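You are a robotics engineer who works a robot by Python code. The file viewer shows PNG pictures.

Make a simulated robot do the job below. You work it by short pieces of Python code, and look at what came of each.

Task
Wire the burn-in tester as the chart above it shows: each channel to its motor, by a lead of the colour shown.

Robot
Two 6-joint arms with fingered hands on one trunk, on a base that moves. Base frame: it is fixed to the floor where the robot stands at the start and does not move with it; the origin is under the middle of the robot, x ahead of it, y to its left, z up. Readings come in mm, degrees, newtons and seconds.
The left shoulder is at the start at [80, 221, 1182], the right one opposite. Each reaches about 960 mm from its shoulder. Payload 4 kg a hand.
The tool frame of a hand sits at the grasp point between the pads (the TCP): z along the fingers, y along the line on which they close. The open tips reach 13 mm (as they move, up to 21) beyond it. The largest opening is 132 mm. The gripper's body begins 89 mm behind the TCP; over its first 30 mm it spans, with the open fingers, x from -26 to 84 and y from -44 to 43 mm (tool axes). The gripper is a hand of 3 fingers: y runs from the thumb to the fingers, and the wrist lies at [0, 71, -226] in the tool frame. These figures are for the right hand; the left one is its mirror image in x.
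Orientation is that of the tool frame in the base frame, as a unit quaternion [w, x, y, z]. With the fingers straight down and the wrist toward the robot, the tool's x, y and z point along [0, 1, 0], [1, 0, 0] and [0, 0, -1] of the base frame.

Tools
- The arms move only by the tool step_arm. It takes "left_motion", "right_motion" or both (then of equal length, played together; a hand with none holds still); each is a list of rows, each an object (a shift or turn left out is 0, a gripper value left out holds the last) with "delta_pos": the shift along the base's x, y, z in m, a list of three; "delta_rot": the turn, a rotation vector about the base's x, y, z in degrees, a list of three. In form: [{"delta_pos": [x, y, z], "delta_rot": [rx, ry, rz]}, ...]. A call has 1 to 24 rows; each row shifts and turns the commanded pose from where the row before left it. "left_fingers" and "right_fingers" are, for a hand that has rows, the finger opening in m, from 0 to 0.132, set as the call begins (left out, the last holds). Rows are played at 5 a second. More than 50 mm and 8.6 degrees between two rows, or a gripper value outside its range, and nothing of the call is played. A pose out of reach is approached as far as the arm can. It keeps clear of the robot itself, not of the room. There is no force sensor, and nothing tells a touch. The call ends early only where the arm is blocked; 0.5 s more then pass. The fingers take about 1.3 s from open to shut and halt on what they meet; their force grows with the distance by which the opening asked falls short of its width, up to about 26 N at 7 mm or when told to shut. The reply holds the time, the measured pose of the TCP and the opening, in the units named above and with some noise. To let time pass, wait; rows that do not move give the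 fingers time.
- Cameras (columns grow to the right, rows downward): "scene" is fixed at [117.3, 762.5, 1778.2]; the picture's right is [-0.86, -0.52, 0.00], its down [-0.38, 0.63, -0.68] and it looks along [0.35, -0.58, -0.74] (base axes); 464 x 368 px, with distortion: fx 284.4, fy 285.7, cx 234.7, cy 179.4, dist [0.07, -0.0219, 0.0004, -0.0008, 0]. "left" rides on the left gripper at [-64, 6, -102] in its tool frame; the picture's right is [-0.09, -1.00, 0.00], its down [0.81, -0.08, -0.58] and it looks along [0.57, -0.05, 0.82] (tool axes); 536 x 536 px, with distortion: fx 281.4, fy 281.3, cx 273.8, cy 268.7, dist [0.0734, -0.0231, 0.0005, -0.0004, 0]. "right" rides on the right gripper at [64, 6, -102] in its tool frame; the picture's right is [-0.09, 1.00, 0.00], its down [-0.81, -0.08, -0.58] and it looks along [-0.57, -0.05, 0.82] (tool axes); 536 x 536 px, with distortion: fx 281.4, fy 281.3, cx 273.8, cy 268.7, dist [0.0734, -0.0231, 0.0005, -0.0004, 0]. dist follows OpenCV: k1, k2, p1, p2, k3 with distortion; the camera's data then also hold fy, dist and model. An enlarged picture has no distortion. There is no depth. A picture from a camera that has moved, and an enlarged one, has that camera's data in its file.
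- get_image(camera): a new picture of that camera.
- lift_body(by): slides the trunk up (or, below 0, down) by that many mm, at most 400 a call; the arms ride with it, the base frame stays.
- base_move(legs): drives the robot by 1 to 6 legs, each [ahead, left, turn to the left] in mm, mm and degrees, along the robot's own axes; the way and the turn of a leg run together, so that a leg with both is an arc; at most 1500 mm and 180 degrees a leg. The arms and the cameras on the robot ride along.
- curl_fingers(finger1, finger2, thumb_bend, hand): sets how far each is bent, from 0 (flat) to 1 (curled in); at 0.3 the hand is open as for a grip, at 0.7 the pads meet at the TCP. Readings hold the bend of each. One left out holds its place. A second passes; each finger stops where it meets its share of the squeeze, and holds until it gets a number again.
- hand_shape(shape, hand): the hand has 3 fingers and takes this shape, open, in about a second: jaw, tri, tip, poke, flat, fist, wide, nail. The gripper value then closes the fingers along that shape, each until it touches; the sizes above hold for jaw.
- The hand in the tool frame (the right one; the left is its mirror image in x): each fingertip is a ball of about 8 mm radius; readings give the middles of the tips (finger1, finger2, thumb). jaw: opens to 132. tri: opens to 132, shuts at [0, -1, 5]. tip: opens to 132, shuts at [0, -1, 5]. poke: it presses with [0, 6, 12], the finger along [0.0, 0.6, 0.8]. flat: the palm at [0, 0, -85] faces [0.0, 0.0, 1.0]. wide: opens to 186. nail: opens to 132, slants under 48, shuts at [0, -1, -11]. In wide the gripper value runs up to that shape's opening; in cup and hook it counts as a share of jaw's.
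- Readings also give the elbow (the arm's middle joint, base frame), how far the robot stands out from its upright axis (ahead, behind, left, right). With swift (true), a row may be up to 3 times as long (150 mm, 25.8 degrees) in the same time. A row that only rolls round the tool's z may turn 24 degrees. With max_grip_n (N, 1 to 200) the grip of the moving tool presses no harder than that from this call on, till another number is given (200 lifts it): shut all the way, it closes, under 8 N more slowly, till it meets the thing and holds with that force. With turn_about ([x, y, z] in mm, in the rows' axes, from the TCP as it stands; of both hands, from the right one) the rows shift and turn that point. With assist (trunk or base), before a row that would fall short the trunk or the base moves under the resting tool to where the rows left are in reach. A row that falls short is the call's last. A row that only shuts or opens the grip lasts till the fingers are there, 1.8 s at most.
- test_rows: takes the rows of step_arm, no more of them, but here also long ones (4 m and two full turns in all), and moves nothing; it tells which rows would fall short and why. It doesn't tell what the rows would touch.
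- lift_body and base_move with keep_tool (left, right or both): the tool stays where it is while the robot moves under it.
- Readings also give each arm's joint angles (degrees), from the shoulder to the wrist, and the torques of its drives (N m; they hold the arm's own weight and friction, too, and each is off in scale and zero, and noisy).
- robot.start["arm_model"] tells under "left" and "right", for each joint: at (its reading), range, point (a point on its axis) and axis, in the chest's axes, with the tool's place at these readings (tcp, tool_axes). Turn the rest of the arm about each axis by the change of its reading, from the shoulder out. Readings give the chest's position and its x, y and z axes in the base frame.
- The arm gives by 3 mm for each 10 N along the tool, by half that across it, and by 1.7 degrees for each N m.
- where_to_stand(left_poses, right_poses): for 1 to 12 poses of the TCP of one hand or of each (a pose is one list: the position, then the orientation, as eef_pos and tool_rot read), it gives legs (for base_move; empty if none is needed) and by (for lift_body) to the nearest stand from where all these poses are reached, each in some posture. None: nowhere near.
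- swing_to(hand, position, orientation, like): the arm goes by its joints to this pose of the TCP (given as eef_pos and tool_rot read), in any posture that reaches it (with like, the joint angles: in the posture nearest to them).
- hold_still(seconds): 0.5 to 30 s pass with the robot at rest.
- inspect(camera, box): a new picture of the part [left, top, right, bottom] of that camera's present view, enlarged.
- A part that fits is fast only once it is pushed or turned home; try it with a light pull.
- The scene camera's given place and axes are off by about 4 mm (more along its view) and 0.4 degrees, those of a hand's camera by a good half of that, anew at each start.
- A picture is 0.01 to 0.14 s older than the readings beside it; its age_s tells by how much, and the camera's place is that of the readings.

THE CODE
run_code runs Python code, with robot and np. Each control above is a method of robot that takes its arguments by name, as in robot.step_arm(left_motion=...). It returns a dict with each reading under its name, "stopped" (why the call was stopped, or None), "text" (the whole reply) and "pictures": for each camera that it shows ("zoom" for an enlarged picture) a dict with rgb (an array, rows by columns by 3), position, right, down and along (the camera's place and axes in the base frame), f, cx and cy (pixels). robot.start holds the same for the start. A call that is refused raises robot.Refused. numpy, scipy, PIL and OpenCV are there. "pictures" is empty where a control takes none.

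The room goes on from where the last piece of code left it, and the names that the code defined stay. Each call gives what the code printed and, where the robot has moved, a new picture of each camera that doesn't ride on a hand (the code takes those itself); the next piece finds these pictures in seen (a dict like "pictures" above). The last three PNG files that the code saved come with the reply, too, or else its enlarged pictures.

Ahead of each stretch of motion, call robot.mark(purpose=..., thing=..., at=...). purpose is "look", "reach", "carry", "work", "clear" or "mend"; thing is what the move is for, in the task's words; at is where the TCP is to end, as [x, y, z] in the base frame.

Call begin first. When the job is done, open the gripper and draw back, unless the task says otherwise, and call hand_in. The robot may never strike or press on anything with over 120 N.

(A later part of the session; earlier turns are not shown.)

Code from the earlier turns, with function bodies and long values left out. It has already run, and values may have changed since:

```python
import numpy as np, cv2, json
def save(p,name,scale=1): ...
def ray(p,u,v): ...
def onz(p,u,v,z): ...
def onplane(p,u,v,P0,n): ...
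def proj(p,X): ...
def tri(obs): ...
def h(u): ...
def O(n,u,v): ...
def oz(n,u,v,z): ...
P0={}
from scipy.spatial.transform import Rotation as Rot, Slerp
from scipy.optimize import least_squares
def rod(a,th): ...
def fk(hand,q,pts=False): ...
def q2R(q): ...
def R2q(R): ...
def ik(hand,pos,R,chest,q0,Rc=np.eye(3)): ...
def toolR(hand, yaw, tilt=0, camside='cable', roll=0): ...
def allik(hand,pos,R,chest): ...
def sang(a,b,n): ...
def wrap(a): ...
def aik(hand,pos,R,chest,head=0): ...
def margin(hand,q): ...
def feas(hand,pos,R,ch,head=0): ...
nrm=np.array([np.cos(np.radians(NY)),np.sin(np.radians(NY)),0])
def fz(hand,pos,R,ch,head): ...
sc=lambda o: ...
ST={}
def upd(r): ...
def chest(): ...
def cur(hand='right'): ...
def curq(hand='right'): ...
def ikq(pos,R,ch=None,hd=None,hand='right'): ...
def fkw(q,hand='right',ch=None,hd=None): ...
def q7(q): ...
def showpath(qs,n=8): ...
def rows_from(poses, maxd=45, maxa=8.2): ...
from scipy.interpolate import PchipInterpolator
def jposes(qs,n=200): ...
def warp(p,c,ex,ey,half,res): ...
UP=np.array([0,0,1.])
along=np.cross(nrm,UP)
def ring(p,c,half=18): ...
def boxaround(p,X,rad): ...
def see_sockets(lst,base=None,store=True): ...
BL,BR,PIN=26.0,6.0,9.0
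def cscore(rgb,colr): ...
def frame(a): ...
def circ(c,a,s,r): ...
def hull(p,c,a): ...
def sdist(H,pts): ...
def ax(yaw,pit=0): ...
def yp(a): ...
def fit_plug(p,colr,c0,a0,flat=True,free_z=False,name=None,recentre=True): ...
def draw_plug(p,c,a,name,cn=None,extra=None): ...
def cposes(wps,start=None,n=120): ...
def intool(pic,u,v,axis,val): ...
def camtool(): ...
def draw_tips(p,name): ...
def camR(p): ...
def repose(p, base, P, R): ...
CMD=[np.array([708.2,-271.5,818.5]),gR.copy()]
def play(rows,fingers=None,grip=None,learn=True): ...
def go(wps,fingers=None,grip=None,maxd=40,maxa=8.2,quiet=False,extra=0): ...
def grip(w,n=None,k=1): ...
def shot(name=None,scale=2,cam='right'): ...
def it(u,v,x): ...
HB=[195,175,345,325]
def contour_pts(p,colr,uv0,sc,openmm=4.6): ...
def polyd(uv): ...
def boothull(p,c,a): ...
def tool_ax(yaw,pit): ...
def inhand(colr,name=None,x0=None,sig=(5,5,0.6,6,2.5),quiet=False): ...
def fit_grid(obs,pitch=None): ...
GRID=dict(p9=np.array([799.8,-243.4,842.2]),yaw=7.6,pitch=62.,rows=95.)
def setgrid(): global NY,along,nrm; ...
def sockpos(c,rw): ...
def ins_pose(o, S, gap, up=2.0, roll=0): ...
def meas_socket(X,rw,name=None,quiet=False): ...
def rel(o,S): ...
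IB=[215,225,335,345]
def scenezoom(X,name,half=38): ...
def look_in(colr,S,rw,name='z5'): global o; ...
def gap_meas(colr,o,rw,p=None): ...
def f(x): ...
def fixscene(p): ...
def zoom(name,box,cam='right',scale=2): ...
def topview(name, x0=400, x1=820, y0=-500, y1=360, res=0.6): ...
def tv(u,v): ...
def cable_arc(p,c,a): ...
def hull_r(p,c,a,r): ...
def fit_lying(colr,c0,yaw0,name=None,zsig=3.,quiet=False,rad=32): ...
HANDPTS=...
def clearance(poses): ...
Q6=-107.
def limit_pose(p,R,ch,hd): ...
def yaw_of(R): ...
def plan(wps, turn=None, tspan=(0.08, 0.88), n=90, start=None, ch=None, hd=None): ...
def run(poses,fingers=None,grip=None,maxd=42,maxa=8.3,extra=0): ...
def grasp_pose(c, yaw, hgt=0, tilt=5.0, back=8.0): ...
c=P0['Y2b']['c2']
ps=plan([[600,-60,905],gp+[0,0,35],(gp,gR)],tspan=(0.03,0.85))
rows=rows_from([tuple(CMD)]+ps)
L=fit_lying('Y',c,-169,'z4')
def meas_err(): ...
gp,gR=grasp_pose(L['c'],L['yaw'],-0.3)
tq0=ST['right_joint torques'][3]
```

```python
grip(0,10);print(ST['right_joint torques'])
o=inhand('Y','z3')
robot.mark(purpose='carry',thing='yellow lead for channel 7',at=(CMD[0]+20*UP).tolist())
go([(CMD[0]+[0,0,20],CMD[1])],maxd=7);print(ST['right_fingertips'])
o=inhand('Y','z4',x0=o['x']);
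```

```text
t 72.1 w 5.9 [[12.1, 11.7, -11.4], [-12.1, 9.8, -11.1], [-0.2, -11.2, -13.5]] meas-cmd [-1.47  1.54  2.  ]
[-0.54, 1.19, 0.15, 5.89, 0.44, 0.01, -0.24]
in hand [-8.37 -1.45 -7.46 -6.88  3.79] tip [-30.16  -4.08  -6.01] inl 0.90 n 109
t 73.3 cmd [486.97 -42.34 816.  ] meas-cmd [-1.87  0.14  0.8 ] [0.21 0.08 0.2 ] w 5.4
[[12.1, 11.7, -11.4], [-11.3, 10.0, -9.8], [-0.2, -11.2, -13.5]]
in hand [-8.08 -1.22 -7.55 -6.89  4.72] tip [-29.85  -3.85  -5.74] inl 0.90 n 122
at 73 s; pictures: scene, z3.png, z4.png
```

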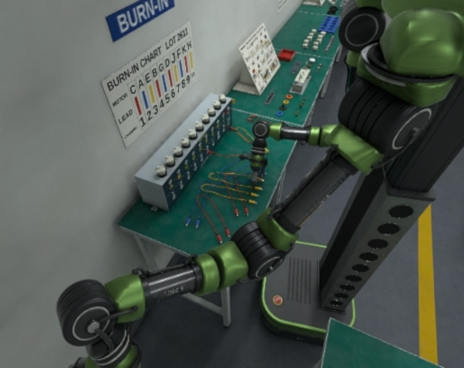

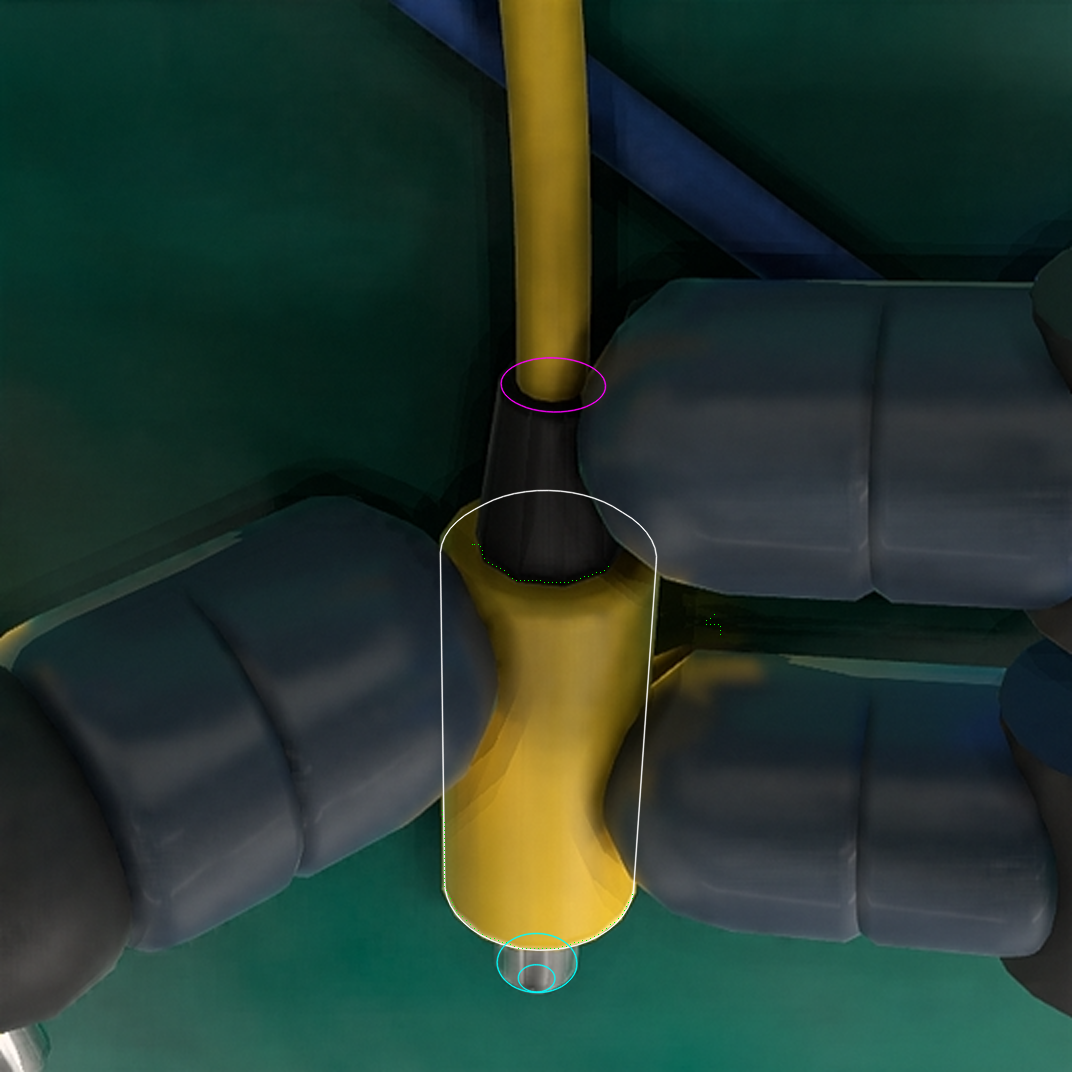

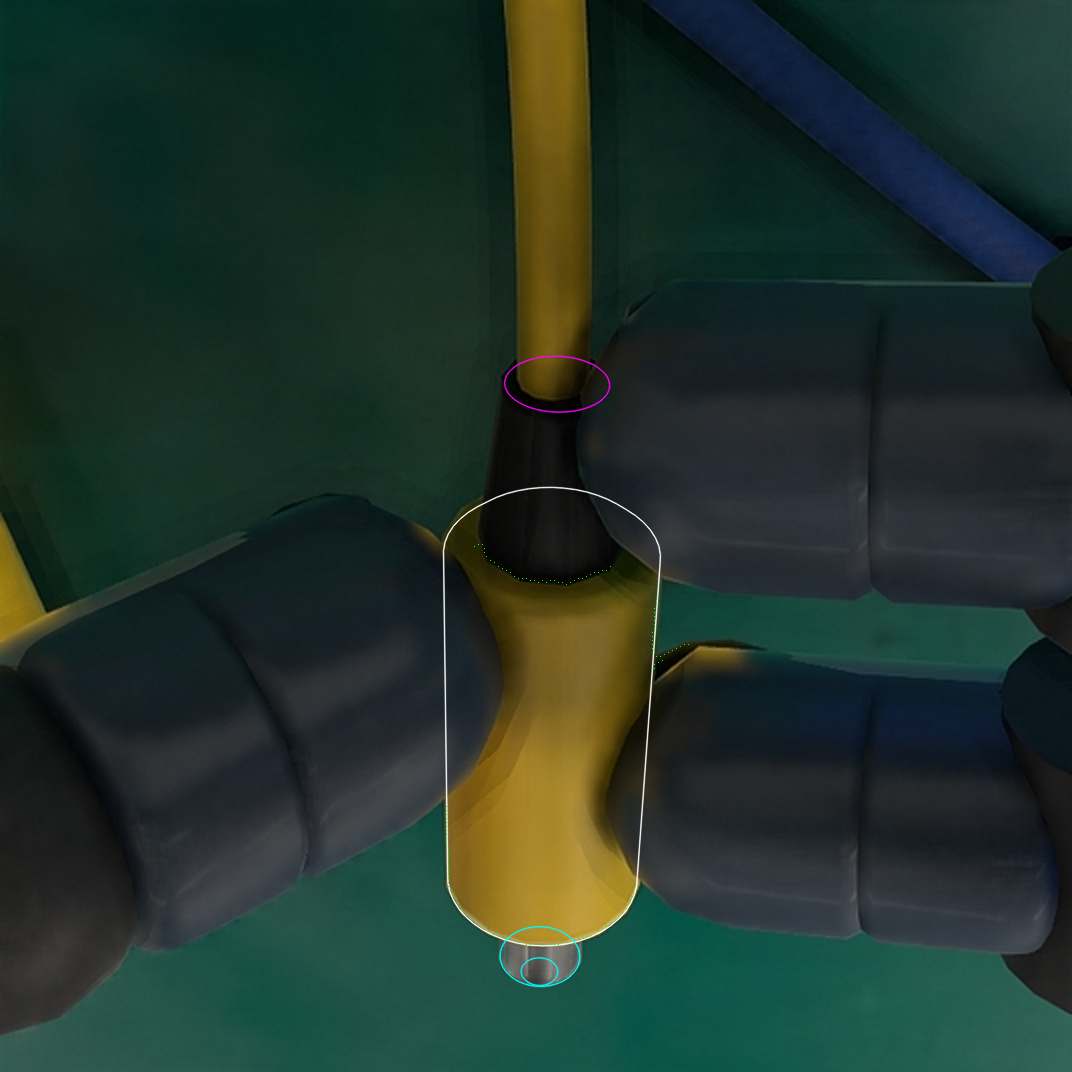

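```python
def carry_to(o,S,via,turn=None,gap=8,tspan=(0.05,0.8),dry=False,up=1.,drop=22,roll=0):
    pp,pR=ins_pose(o,S,gap,up=up,roll=roll)
    ps=plan(list(via)+[pp-22*nrm+UP*drop,(pp-9*nrm,pR)],turn=turn,tspan=tspan)
    if ps is None or dry: return ps
    rows=rows_from([tuple(CMD)]+ps,36,8.3)+[{'delta_pos':(nrm*d/1000).tolist()} for d in (5.5,3.5,0)]
    k=int(np.ceil(len(rows)/24));cuts=np.linspace(0,len(rows),k+1).astype(int)
    for a,b in zip(cuts[:-1],cuts[1:]):
        r=play(rows[a:b])
        if r['stopped']: break
    print('t %.1f rows %d'%(r['time'],len(rows)),CMD[0],'err',meas_err(),'w',ST['right_gripper_width'],curq().round(0),ST['right_joint torques'])
    return r
def ring(p,c,half=16):
    im,gx,gy=warp(p,c,along,-UP,(half,half),0.1)
    g=im.astype(float);w=g.min(2);rr_=np.hypot(gx[None,:],gy[:,None]);thr=(np.percentile(w[(rr_<9)&(gy[:,None]<0)],70)+np.percentile(w[gy<0],25))/2
    m=(w>thr).astype(np.uint8)
    cs,hi=cv2.findContours(m,cv2.RETR_CCOMP,cv2.CHAIN_APPROX_NONE);best=None
    for cn in cs:
        if len(cn)<200: continue
        pts=np.stack([gx[cn[:,0,0]],gy[cn[:,0,1]]],1)
        rng=np.random.default_rng(0)
        for it in range(150):
            s=pts[rng.choice(len(pts),3,replace=False)]
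            try: sol=np.linalg.solve(np.c_[2*s,np.ones(3)],(s**2).sum(1))
            except: continue
            rr=np.sqrt(max(sol[2]+sol[0]**2+sol[1]**2,0))
            if not 8.5<rr<9.8 or np.hypot(*sol[:2])>7: continue
            inl=np.abs(np.linalg.norm(pts-sol[:2],axis=1)-rr)<0.35
            if best is None or inl.sum()>len(best): best=pts[inl];allp=pts
    if best is None or len(best)<200: return None
    for it in range(3):
        sol=np.linalg.lstsq(np.c_[2*best,np.ones(len(best))],(best**2).sum(1),rcond=None)[0]
        rr=np.sqrt(sol[2]+sol[0]**2+sol[1]**2);best=allp[np.abs(np.linalg.norm(allp-sol[:2],axis=1)-rr)<0.35]
    return np.array(c)+sol[0]*along-sol[1]*UP,rr,len(best)
S=sockpos(7,0)
robot.mark(purpose='carry',thing='yellow lead for channel 7',at=ins_pose(o,S,8)[0].tolist())
r=carry_to(o,S,[[505,-52,865],[600,-110,885]],turn=180)
S,d=look_in('Y',S,0);shot('r2');
```

```text
plan: turn 184, margin 8 jump 5, most lean 32, end off 0.0, clearance 17, lowest 818 [  6.  10.  78. -40. -84. -85.]
t 80.2 rows 30 [ 745.31 -125.61  832.69] err [-2.01  1.72 -0.17] w 5.0 [  5.  10.  78. -41. -84. -84.] [0.3, 12.33, -0.3, 8.13, -0.46, -0.03, -0.14]
in hand [-7.54 -1.16 -7.46 -7.08  5.5 ] tip [-29.27  -3.86  -5.35] inl 0.97 n 123
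socket moved fwd 0.52 along 1.14 up 0.18  r 9.072 n 523  on plane: along 1.14 up 0.60
tip rel socket: fwd -9.05 along -1.07 up -0.63 axis yaw/pitch 7.4 0.2
at 80 s; pictures: scene, z5.png, r2.png
```

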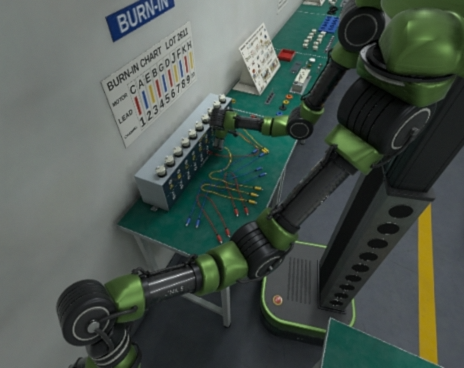

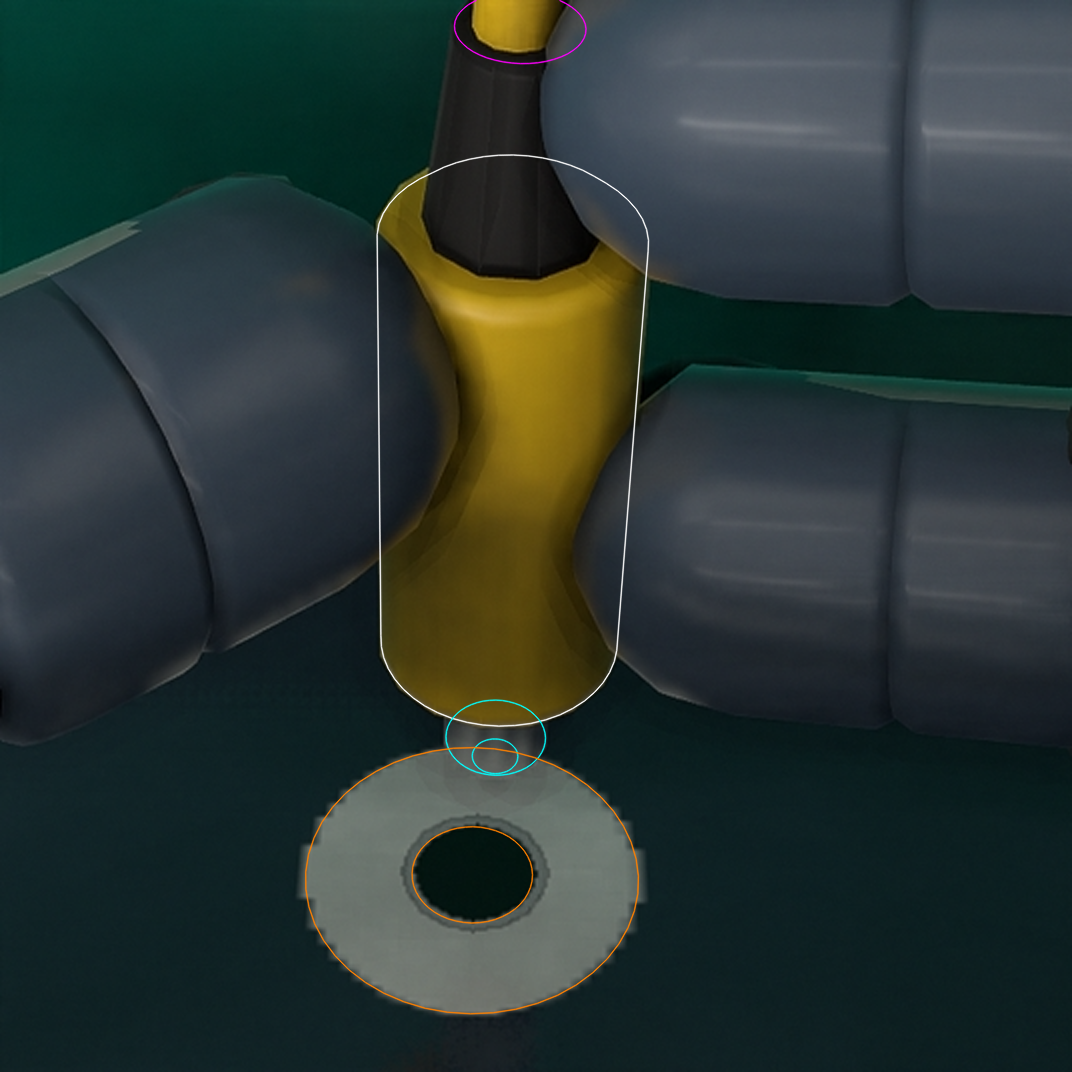

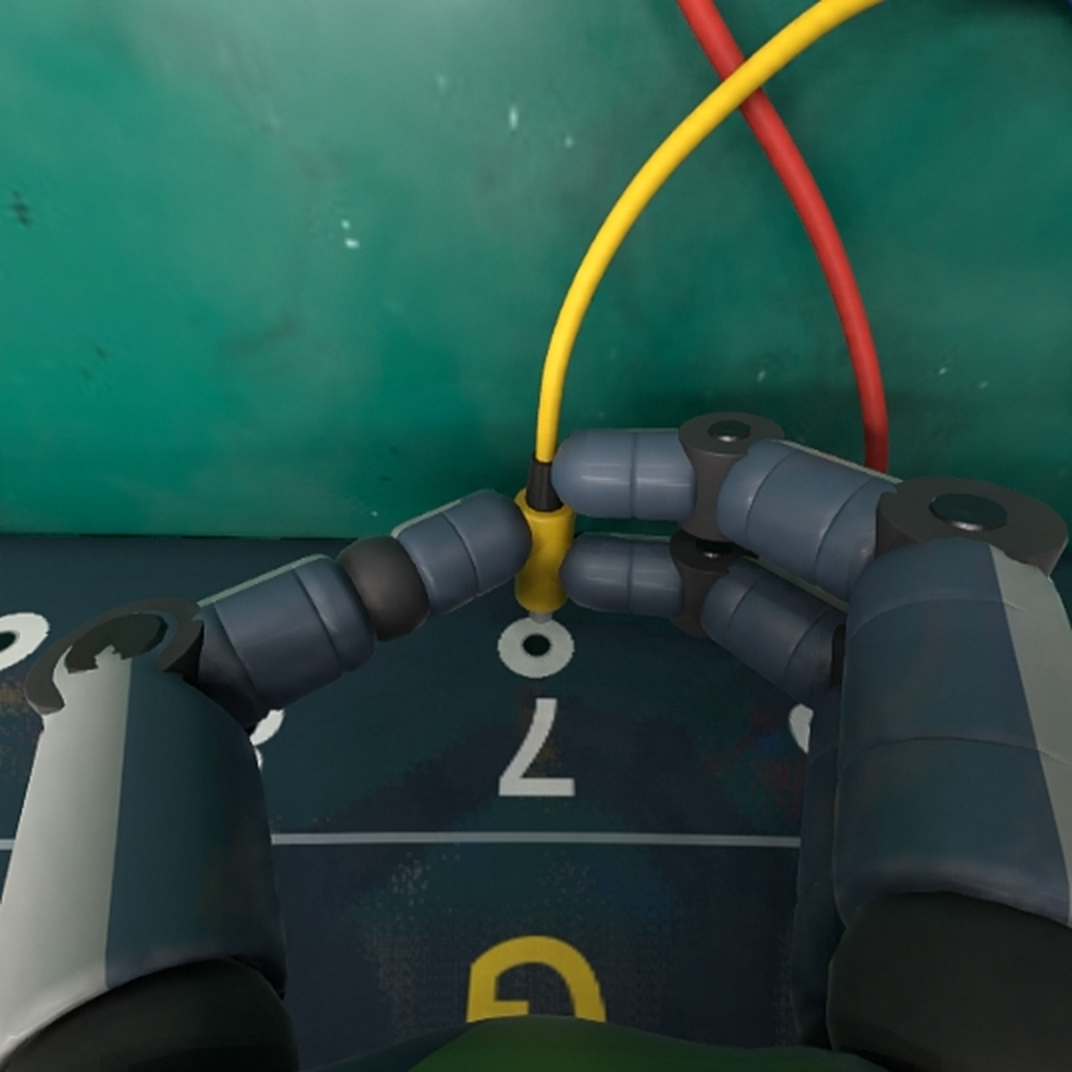

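```python
def enter(colr,S,rw,depth=3.5,up=0.7,name='z5'):
    pp,pR=ins_pose(o,S,3,up=up);p2,_=ins_pose(o,S,-depth,up=up)
    go([(pp,pR),(p2,pR)],maxd=3.2,extra=1);print(ST['right_joint torques'])
    return look_in(colr,S,rw,name)
robot.mark(purpose='work',thing='yellow lead for channel 7',at=ins_pose(o,S,-9)[0].tolist())
S2,d=enter('Y',S,0)
```

```text
t 81.4 cmd [ 757.97 -125.07  833.08] meas-cmd [-1.37  0.77  0.82] [-0.25 -0.14  0.18] w 5.0
[0.47, 14.98, -0.57, 7.92, -0.75, 0.53, 0.05]
in hand [-6.44 -0.94 -7.35 -5.74  6.53] tip [-28.19  -3.13  -4.85] inl 0.85 n 112
socket moved fwd 0.78 along -0.45 up -0.29  r 9.044 n 387  on plane: along -0.43 up 0.40
tip rel socket: fwd 1.62 along -0.15 up -0.34 axis yaw/pitch 8.9 -0.3
at 81 s; pictures: scene, z5.png
```

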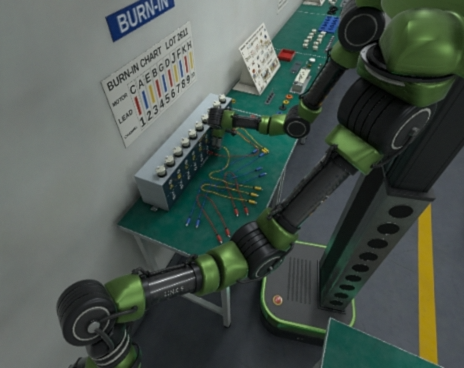

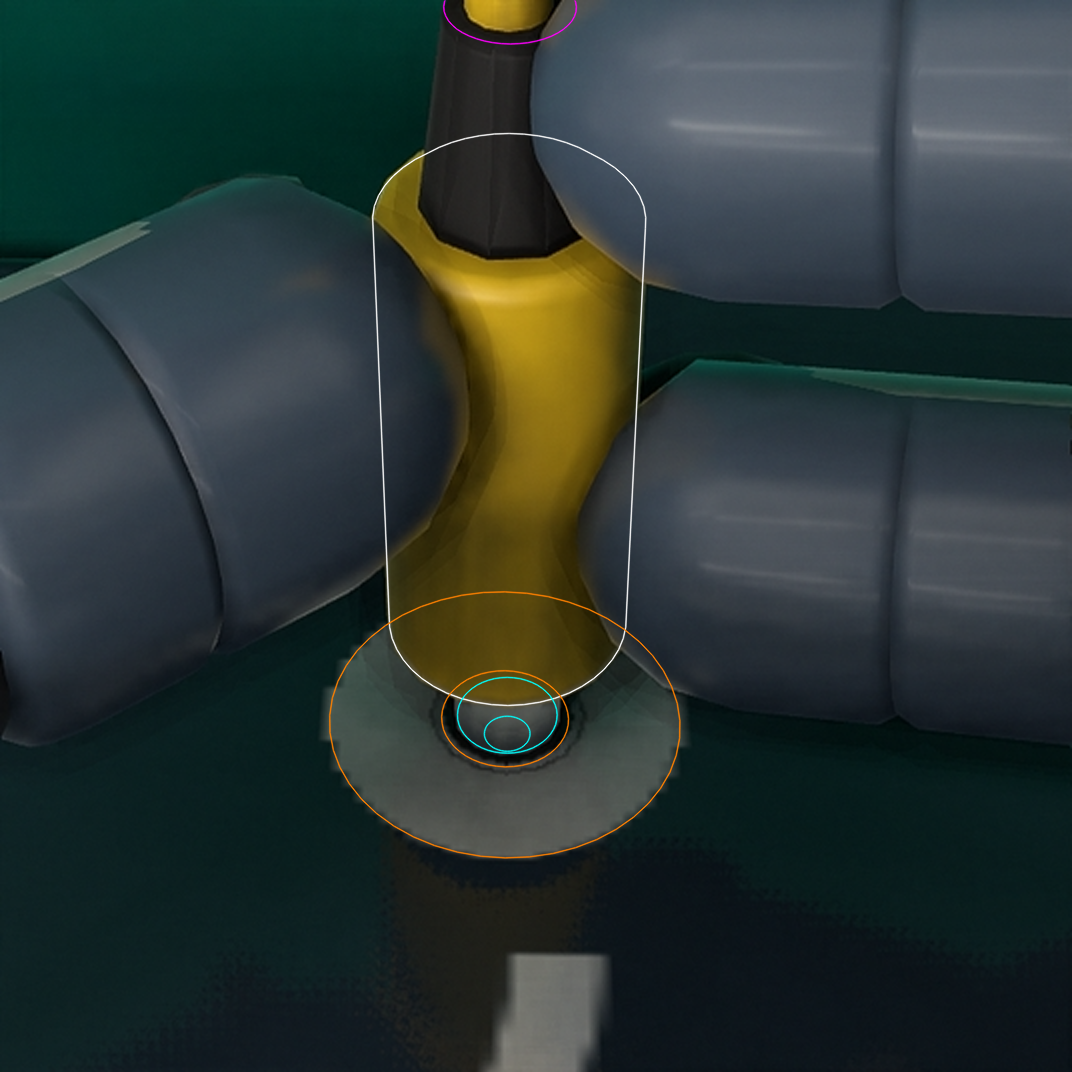

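```python
def push(colr,rw,dist,name='z5'):
    global o
    n=max(2,int(np.ceil(dist/2.8)))
    r=play([{'delta_pos':(nrm*0.3/1000).tolist()}]+[{'delta_pos':(nrm*(dist-0.3)/n/1000).tolist()}]*n+[{'delta_pos':[0,0,0]}],0,200)
    e=meas_err();print('t %.1f give %.1f'%(r['time'],-e@nrm),ST['right_joint torques'],'w',ST['right_gripper_width'])
    o=inhand(colr,None,x0=o['x']) or o
    return gap_meas(colr,o,rw,zoom(name,IB)),-e@nrm
g,give=push('Y',0,9-d@nrm+5.5)
```

```text
t 83.0 give 5.7 [-0.14, 21.34, -0.31, 10.19, -0.89, 2.42, 0.76] w 4.2
in hand [-6.36 -0.58 -7.43 -4.72  4.33] tip [-28.22  -2.39  -5.76] inl 0.55 n 98
gap barrel to panel 0.60 mm (edge -0.30, contrast 4.52)
at 83 s; pictures: scene, z5.png
```

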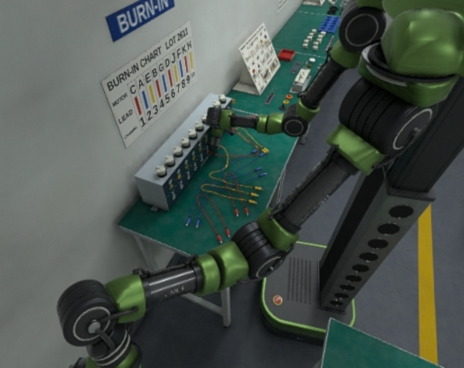

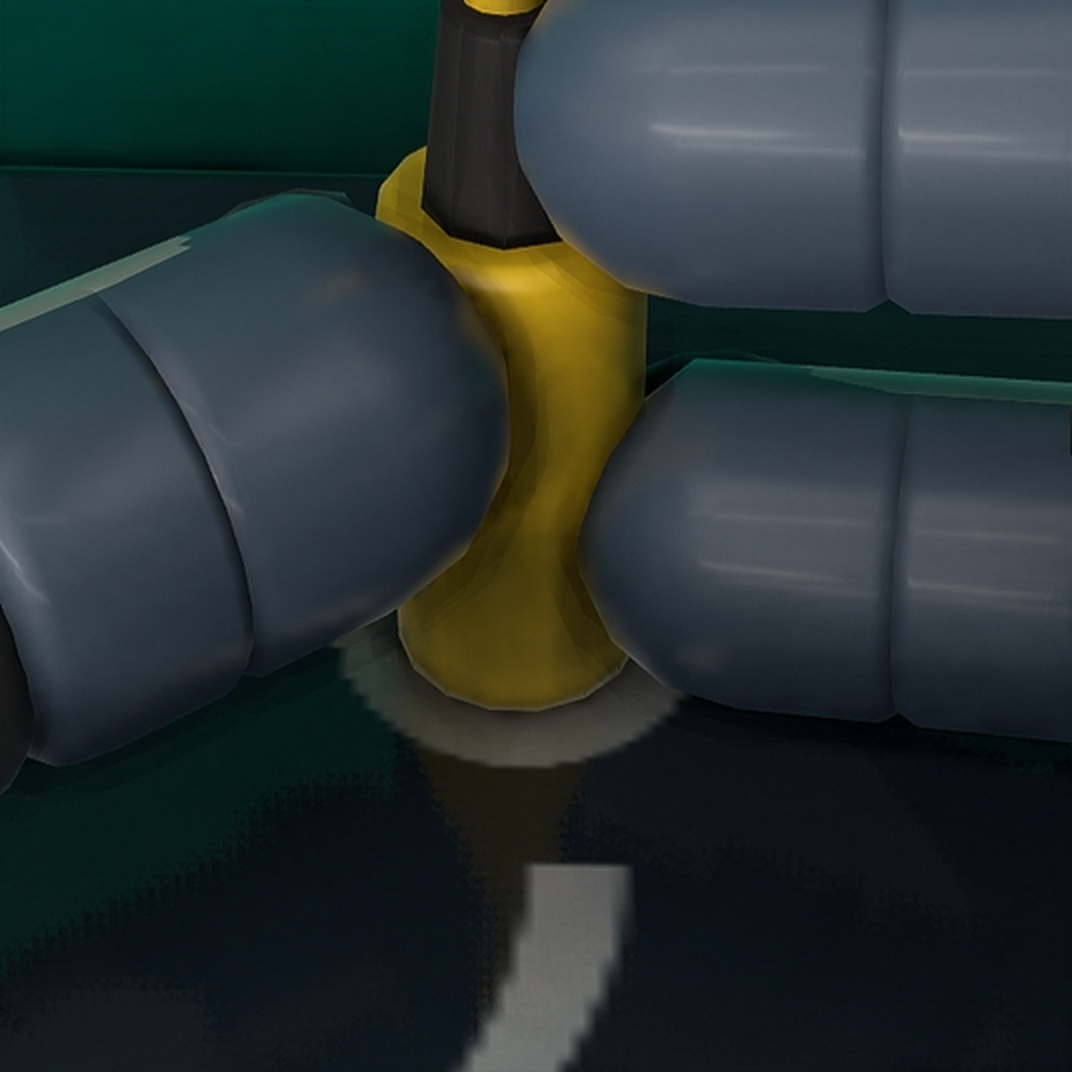

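```python
def release(colr,rw,give,back=40,rise=60,pull=1.0):
    global o
    go([(CMD[0]-(give+pull)*nrm,CMD[1])],maxd=4,quiet=True);print('pull',ST['right_joint torques'])
    o=inhand(colr,None,x0=o['x'],quiet=True) or o;g=gap_meas(colr,o,rw)
    if g>1.3: print('came loose?');return False
    end=CMD[0]-back*nrm+rise*UP
    robot.mark(purpose='clear',thing=THING,at=end.tolist())
    grip_=play([{'delta_pos':[0,0,0]}],21,200)
    go([(CMD[0]-4*nrm+20*UP,CMD[1]),(end,CMD[1])],maxd=22)
    return True
THING='yellow lead for channel 7'
release('Y',0,give)
shot('r2');topview('top',res=0.55)
```

```text
pull [-0.79, 14.56, -0.81, 8.43, -0.45, 0.4, -0.16]
gap barrel to panel 0.50 mm (edge -0.25, contrast 4.71)
t 86.0 cmd [ 724.49 -129.54  893.08] meas-cmd [-1.49  0.54  1.72] [-0.22 -0.37  0.18] w 22.0
at 86 s; pictures: scene, r2.png, top.png
```

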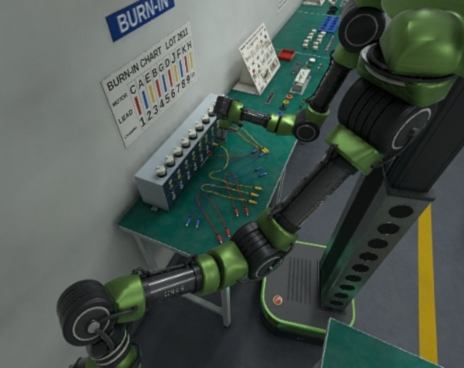

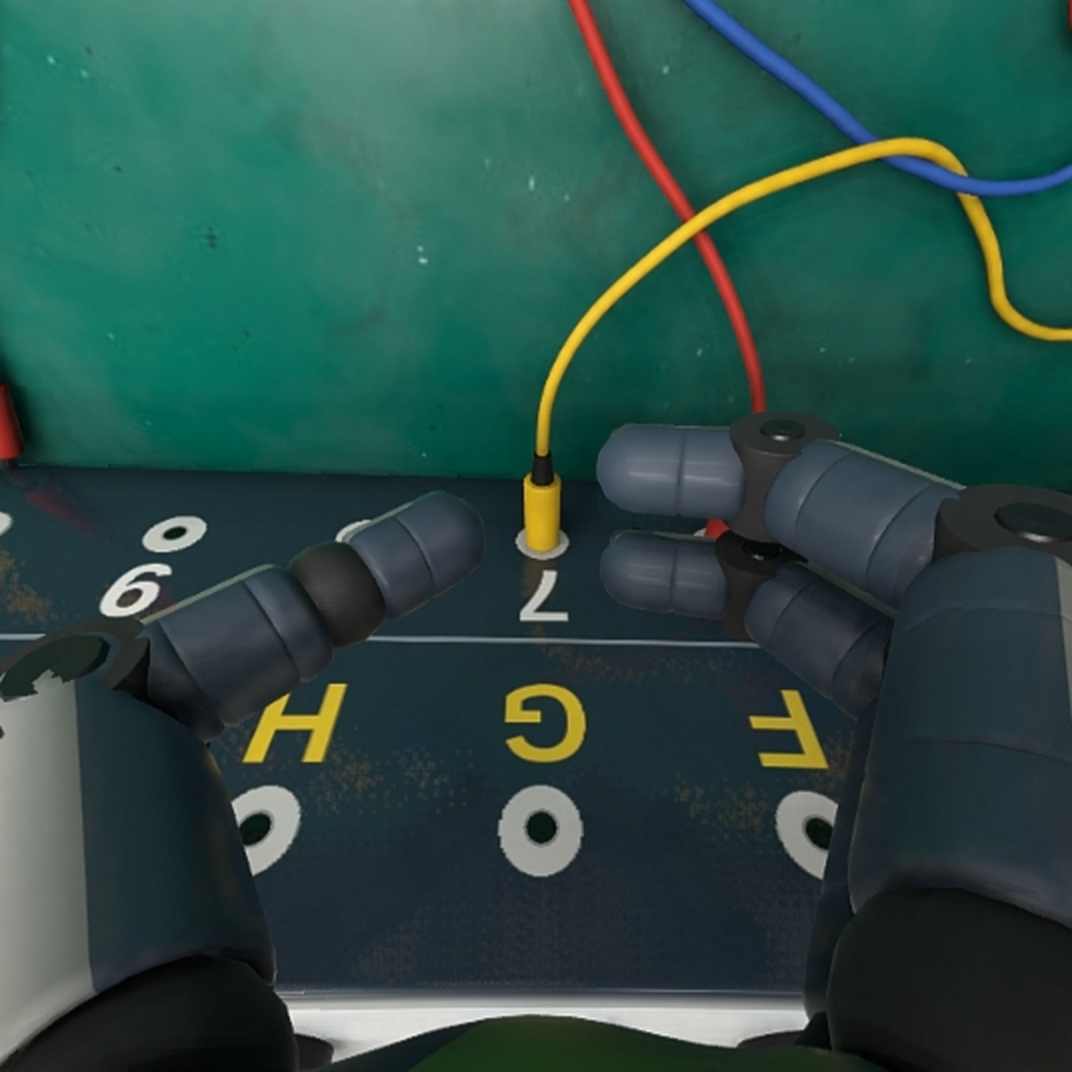

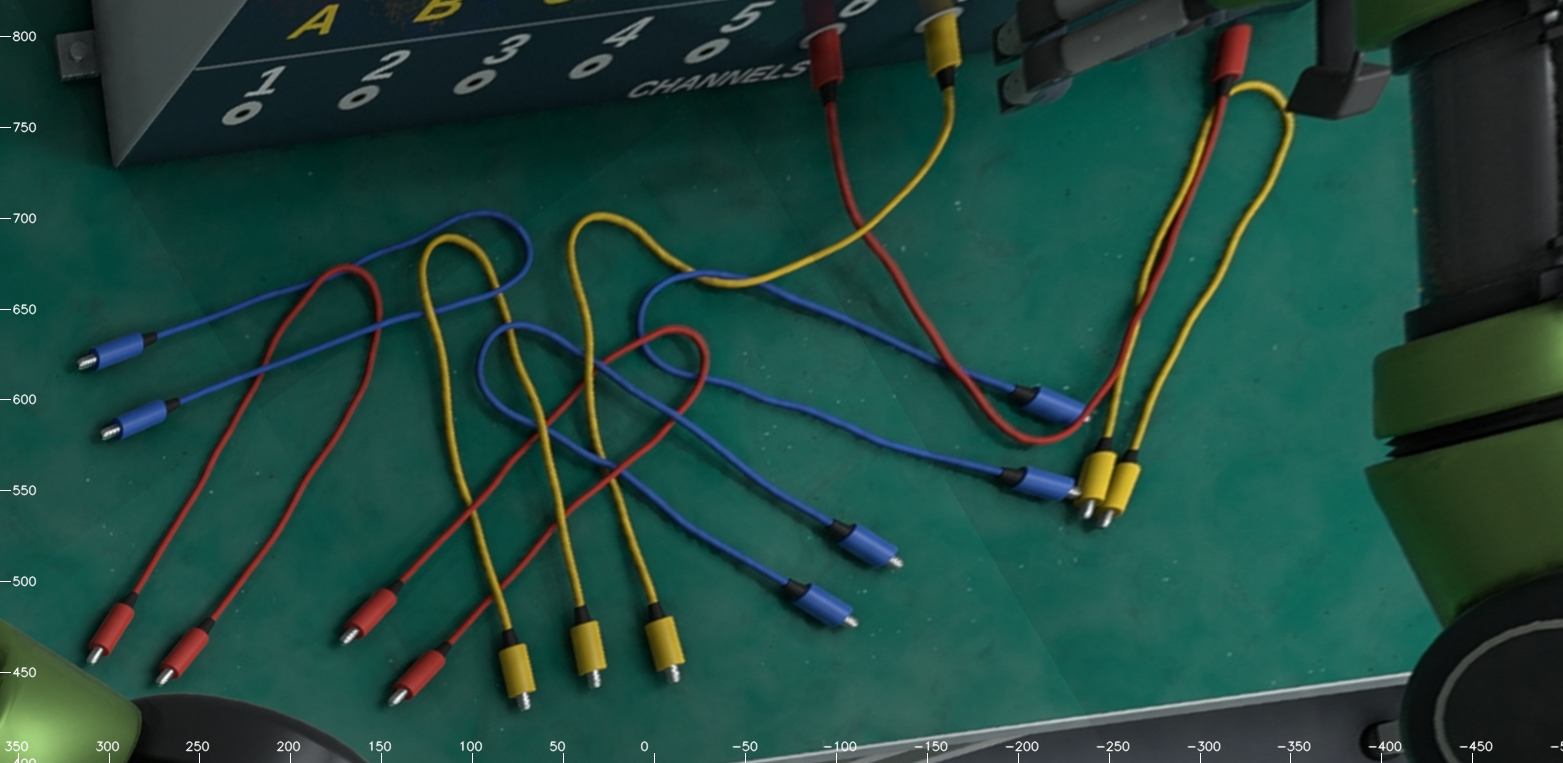

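```python
def lift(by):
    c0=np.array(ST['chest position']);p0=cur()[0];r=upd(robot.lift_body(by=by))
    print('lift: chest',np.array(ST['chest position'])-c0,'tcp',cur()[0]-p0)
    CMD[0]=CMD[0]+UP*by;e=meas_err();print('err',e)
def tvplug(tip,boot):
    T=tv(*tip);B=tv(*boot);a=(T-B)/np.linalg.norm(T-B);return (T+B)/2+a*0.5,yp(a)[0]
def reach(colr,c,yaw,via,turn=None,w=20,hov=18,tspan=(0.03,0.85),dry=False,name='z4',tyaw=None):
    gp,gR=grasp_pose(c,yaw if tyaw is None else tyaw,hov)
    ps=plan(list(via)+[gp+UP*30,(gp,gR)],turn=turn,tspan=tspan)
    if ps is None or dry: return None
    robot.mark(purpose='reach',thing=THING,at=(gp-UP*hov).tolist())
    run(ps,fingers=w,grip=200,extra=1)
    L=fit_lying(colr,c,yaw,name);print(meas_err());return L
c,yw=tvplug((903,566),(833,527));print(c,yw)
ch,hd=chest()
for dz in (0,60,100,115):
    print(dz,[None if q is None else round(margin('right',q)) for q in [ikq(*grasp_pose(c,yw),ch+UP*dz,hd),ikq(*grasp_pose(c,yw,50),ch+UP*dz,hd),ikq(*ins_pose(o,sockpos(5,0),-16),ch+UP*dz,hd),ikq(*ins_pose(o,sockpos(8,0),-16),ch+UP*dz,hd),ikq(*grasp_pose([598,-222,805],-110),ch+UP*dz,hd)]],ikq(*ins_pose(o,sockpos(5,0),-16),ch+UP*dz,hd))
```

```text
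[ 519.18 -117.84  805.5 ] -119.12405349477741
0 [-3, -11, 25, 37, -8] [ -8.11  20.94  62.15 -40.17 -90.21 -69.04]
60 [7, -2, 35, 46, 3] [ -8.1   25.63  44.15 -40.91 -80.07 -60.38]
100 [14, 5, None, 39, 13] None
115 [17, 7, None, 31, 17] None
at 86 s; pictures: none, as the robot has not moved
```

```python
THING='blue lead for channel 5'
print(ikq(*ins_pose(o,sockpos(5,0),-16),ch+UP*80,hd))
robot.mark(purpose='reach',thing=THING,at=grasp_pose(c,yw)[0].tolist())
lift(80);Q6=-110.
L=reach('B',c,yw,[[620,-125,935]],turn=-130);shot('r2');
```

```text
[ -8.1   28.88  34.84 -41.78 -75.52 -56.28]
lift: chest [ 1.  -0.4 78.7] tcp [ 0.5  0.4 78.3]
err [-0.88  0.93 -0.23]
plan: turn -134, margin 5 jump 3, most lean 23, end off 0.0, clearance 33, lowest 817 [  12.   -4.   78.   21. -108.   40.]
t 92.3 rows 19 cmd [ 522.99 -111.63  815.23] meas-cmd [-4.09  1.33  2.37] [-0.09  0.4   0.09] w 20.5 [  12.   -5.   79.   21. -109.   40.]
lying [ 521.94 -115.48  801.5 ] yaw -121.5 dr 0.13 inl 0.89 n 229 in tool [-2.66  0.97 14.02]
[-4.17  0.8   2.59]
at 92 s; pictures: scene, z4.png, r2.png
```

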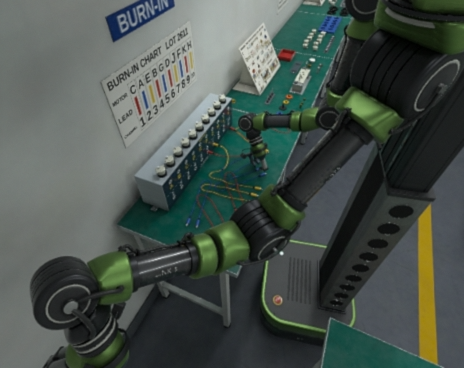

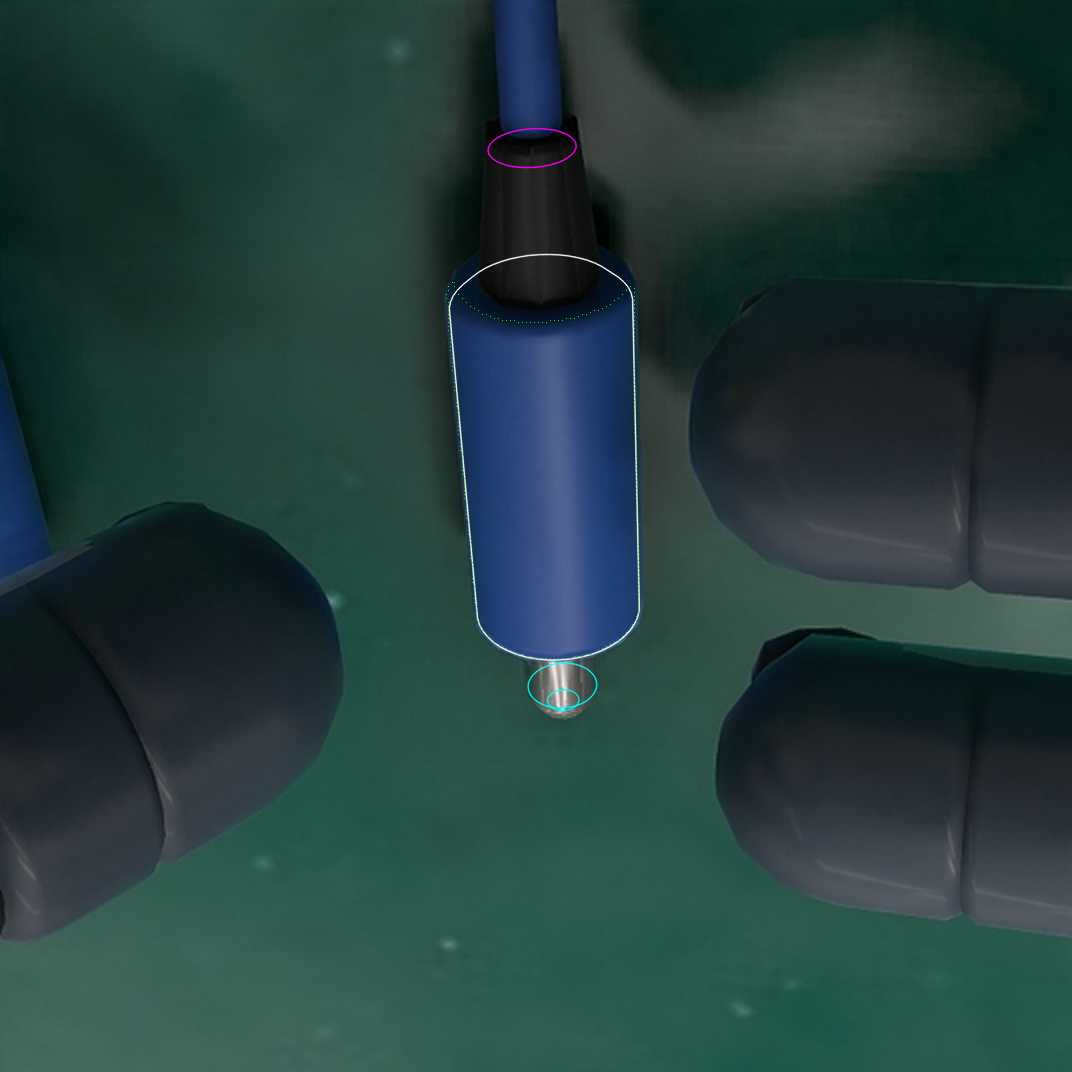

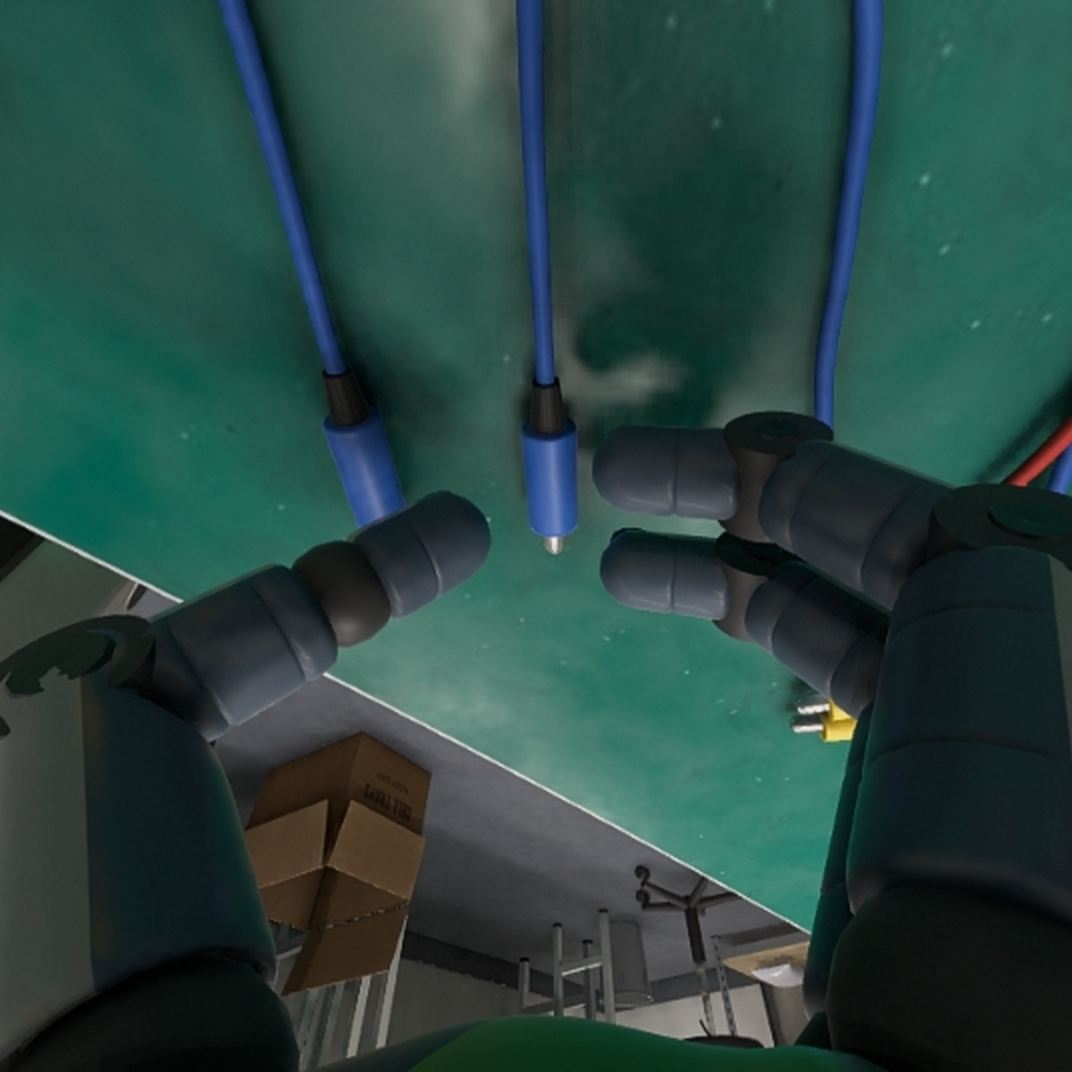

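```python
def cscore(rgb,colr):
    f=rgb.astype(np.float32);r,g,b=f[...,0],f[...,1],f[...,2];s=r+g+b+30
    if colr=='R': return (r-np.maximum(g,b)*1.25)/s-0.05
    if colr=='Y': return np.minimum((np.minimum(r,g*1.15)-b*1.3)/s-0.085,(g-0.55*r)/s)
    if colr=='B': return np.maximum(np.minimum((b-np.maximum(r,g)*1.3)/s-0.035,(b-70)/300),(b-np.maximum(r,g)*1.5)/s-0.02)
def locate(colr,c,yaw,name='z4',rad=32):
    e=meas_err();return fit_lying(colr,[c[0],c[1],805.5-e[2]],yaw,name,zsig=0.25,rad=rad)
def pick(colr,L,tyaw=None,hgt=-0.3,back=8.,side=0,lift_h=20,name='z5',w=None,tilt=5.):
    global o
    yaw=L['yaw'] if tyaw is None else tyaw
    gp,gR=grasp_pose(L['c']+side*np.cross(UP,ax(yaw)),yaw,hgt,back=back,tilt=tilt);tq0=ST['right_joint torques'][3]
    go([(gp,gR)],maxd=8,quiet=True,fingers=w);e=meas_err();print('down: z %.1f'%(CMD[0][2]+e[2]),'elbow torque change %.1f'%(ST['right_joint torques'][3]-tq0),e)
    zoom('z3',HB)
    grip(0,10)
    robot.mark(purpose='carry',thing=THING,at=(CMD[0]+lift_h*UP).tolist())
    go([(CMD[0]+UP*lift_h,CMD[1])],maxd=7,quiet=True);print('w',ST['right_gripper_width'],ST['right_fingertips'])
    o=inhand(colr,name);return o
L=fit_lying('B',c,yw,'z4');L=locate('B',c,yw)
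pick('B',L);
```

```text
lying [ 523.7  -112.77  805.52] yaw -121.5 dr -0.09 inl 0.98 n 266 in tool [0.2  1.19 9.73]
lying [ 522.89 -114.03  802.95] yaw -121.5 dr 0.08 inl 0.82 n 227 in tool [-1.06  1.09 12.42]
down: z 798.2 elbow torque change -0.8 [-3.    1.47  3.81]
t 94.3 w 6.7 [[12.4, 10.5, -10.8], [-11.9, 11.7, -10.0], [-0.3, -11.7, -11.9]] meas-cmd [-2.55  1.28  4.62]
w 6.8 [[12.1, 9.6, -10.9], [-12.1, 10.5, -11.4], [-0.5, -10.7, -13.6]]
in hand [-9.65 -1.24 -7.38 -4.18  3.98] tip [-31.54  -2.84  -5.86] inl 1.00 n 125
at 95 s; pictures: scene, z4.png, z3.png, z5.png
```

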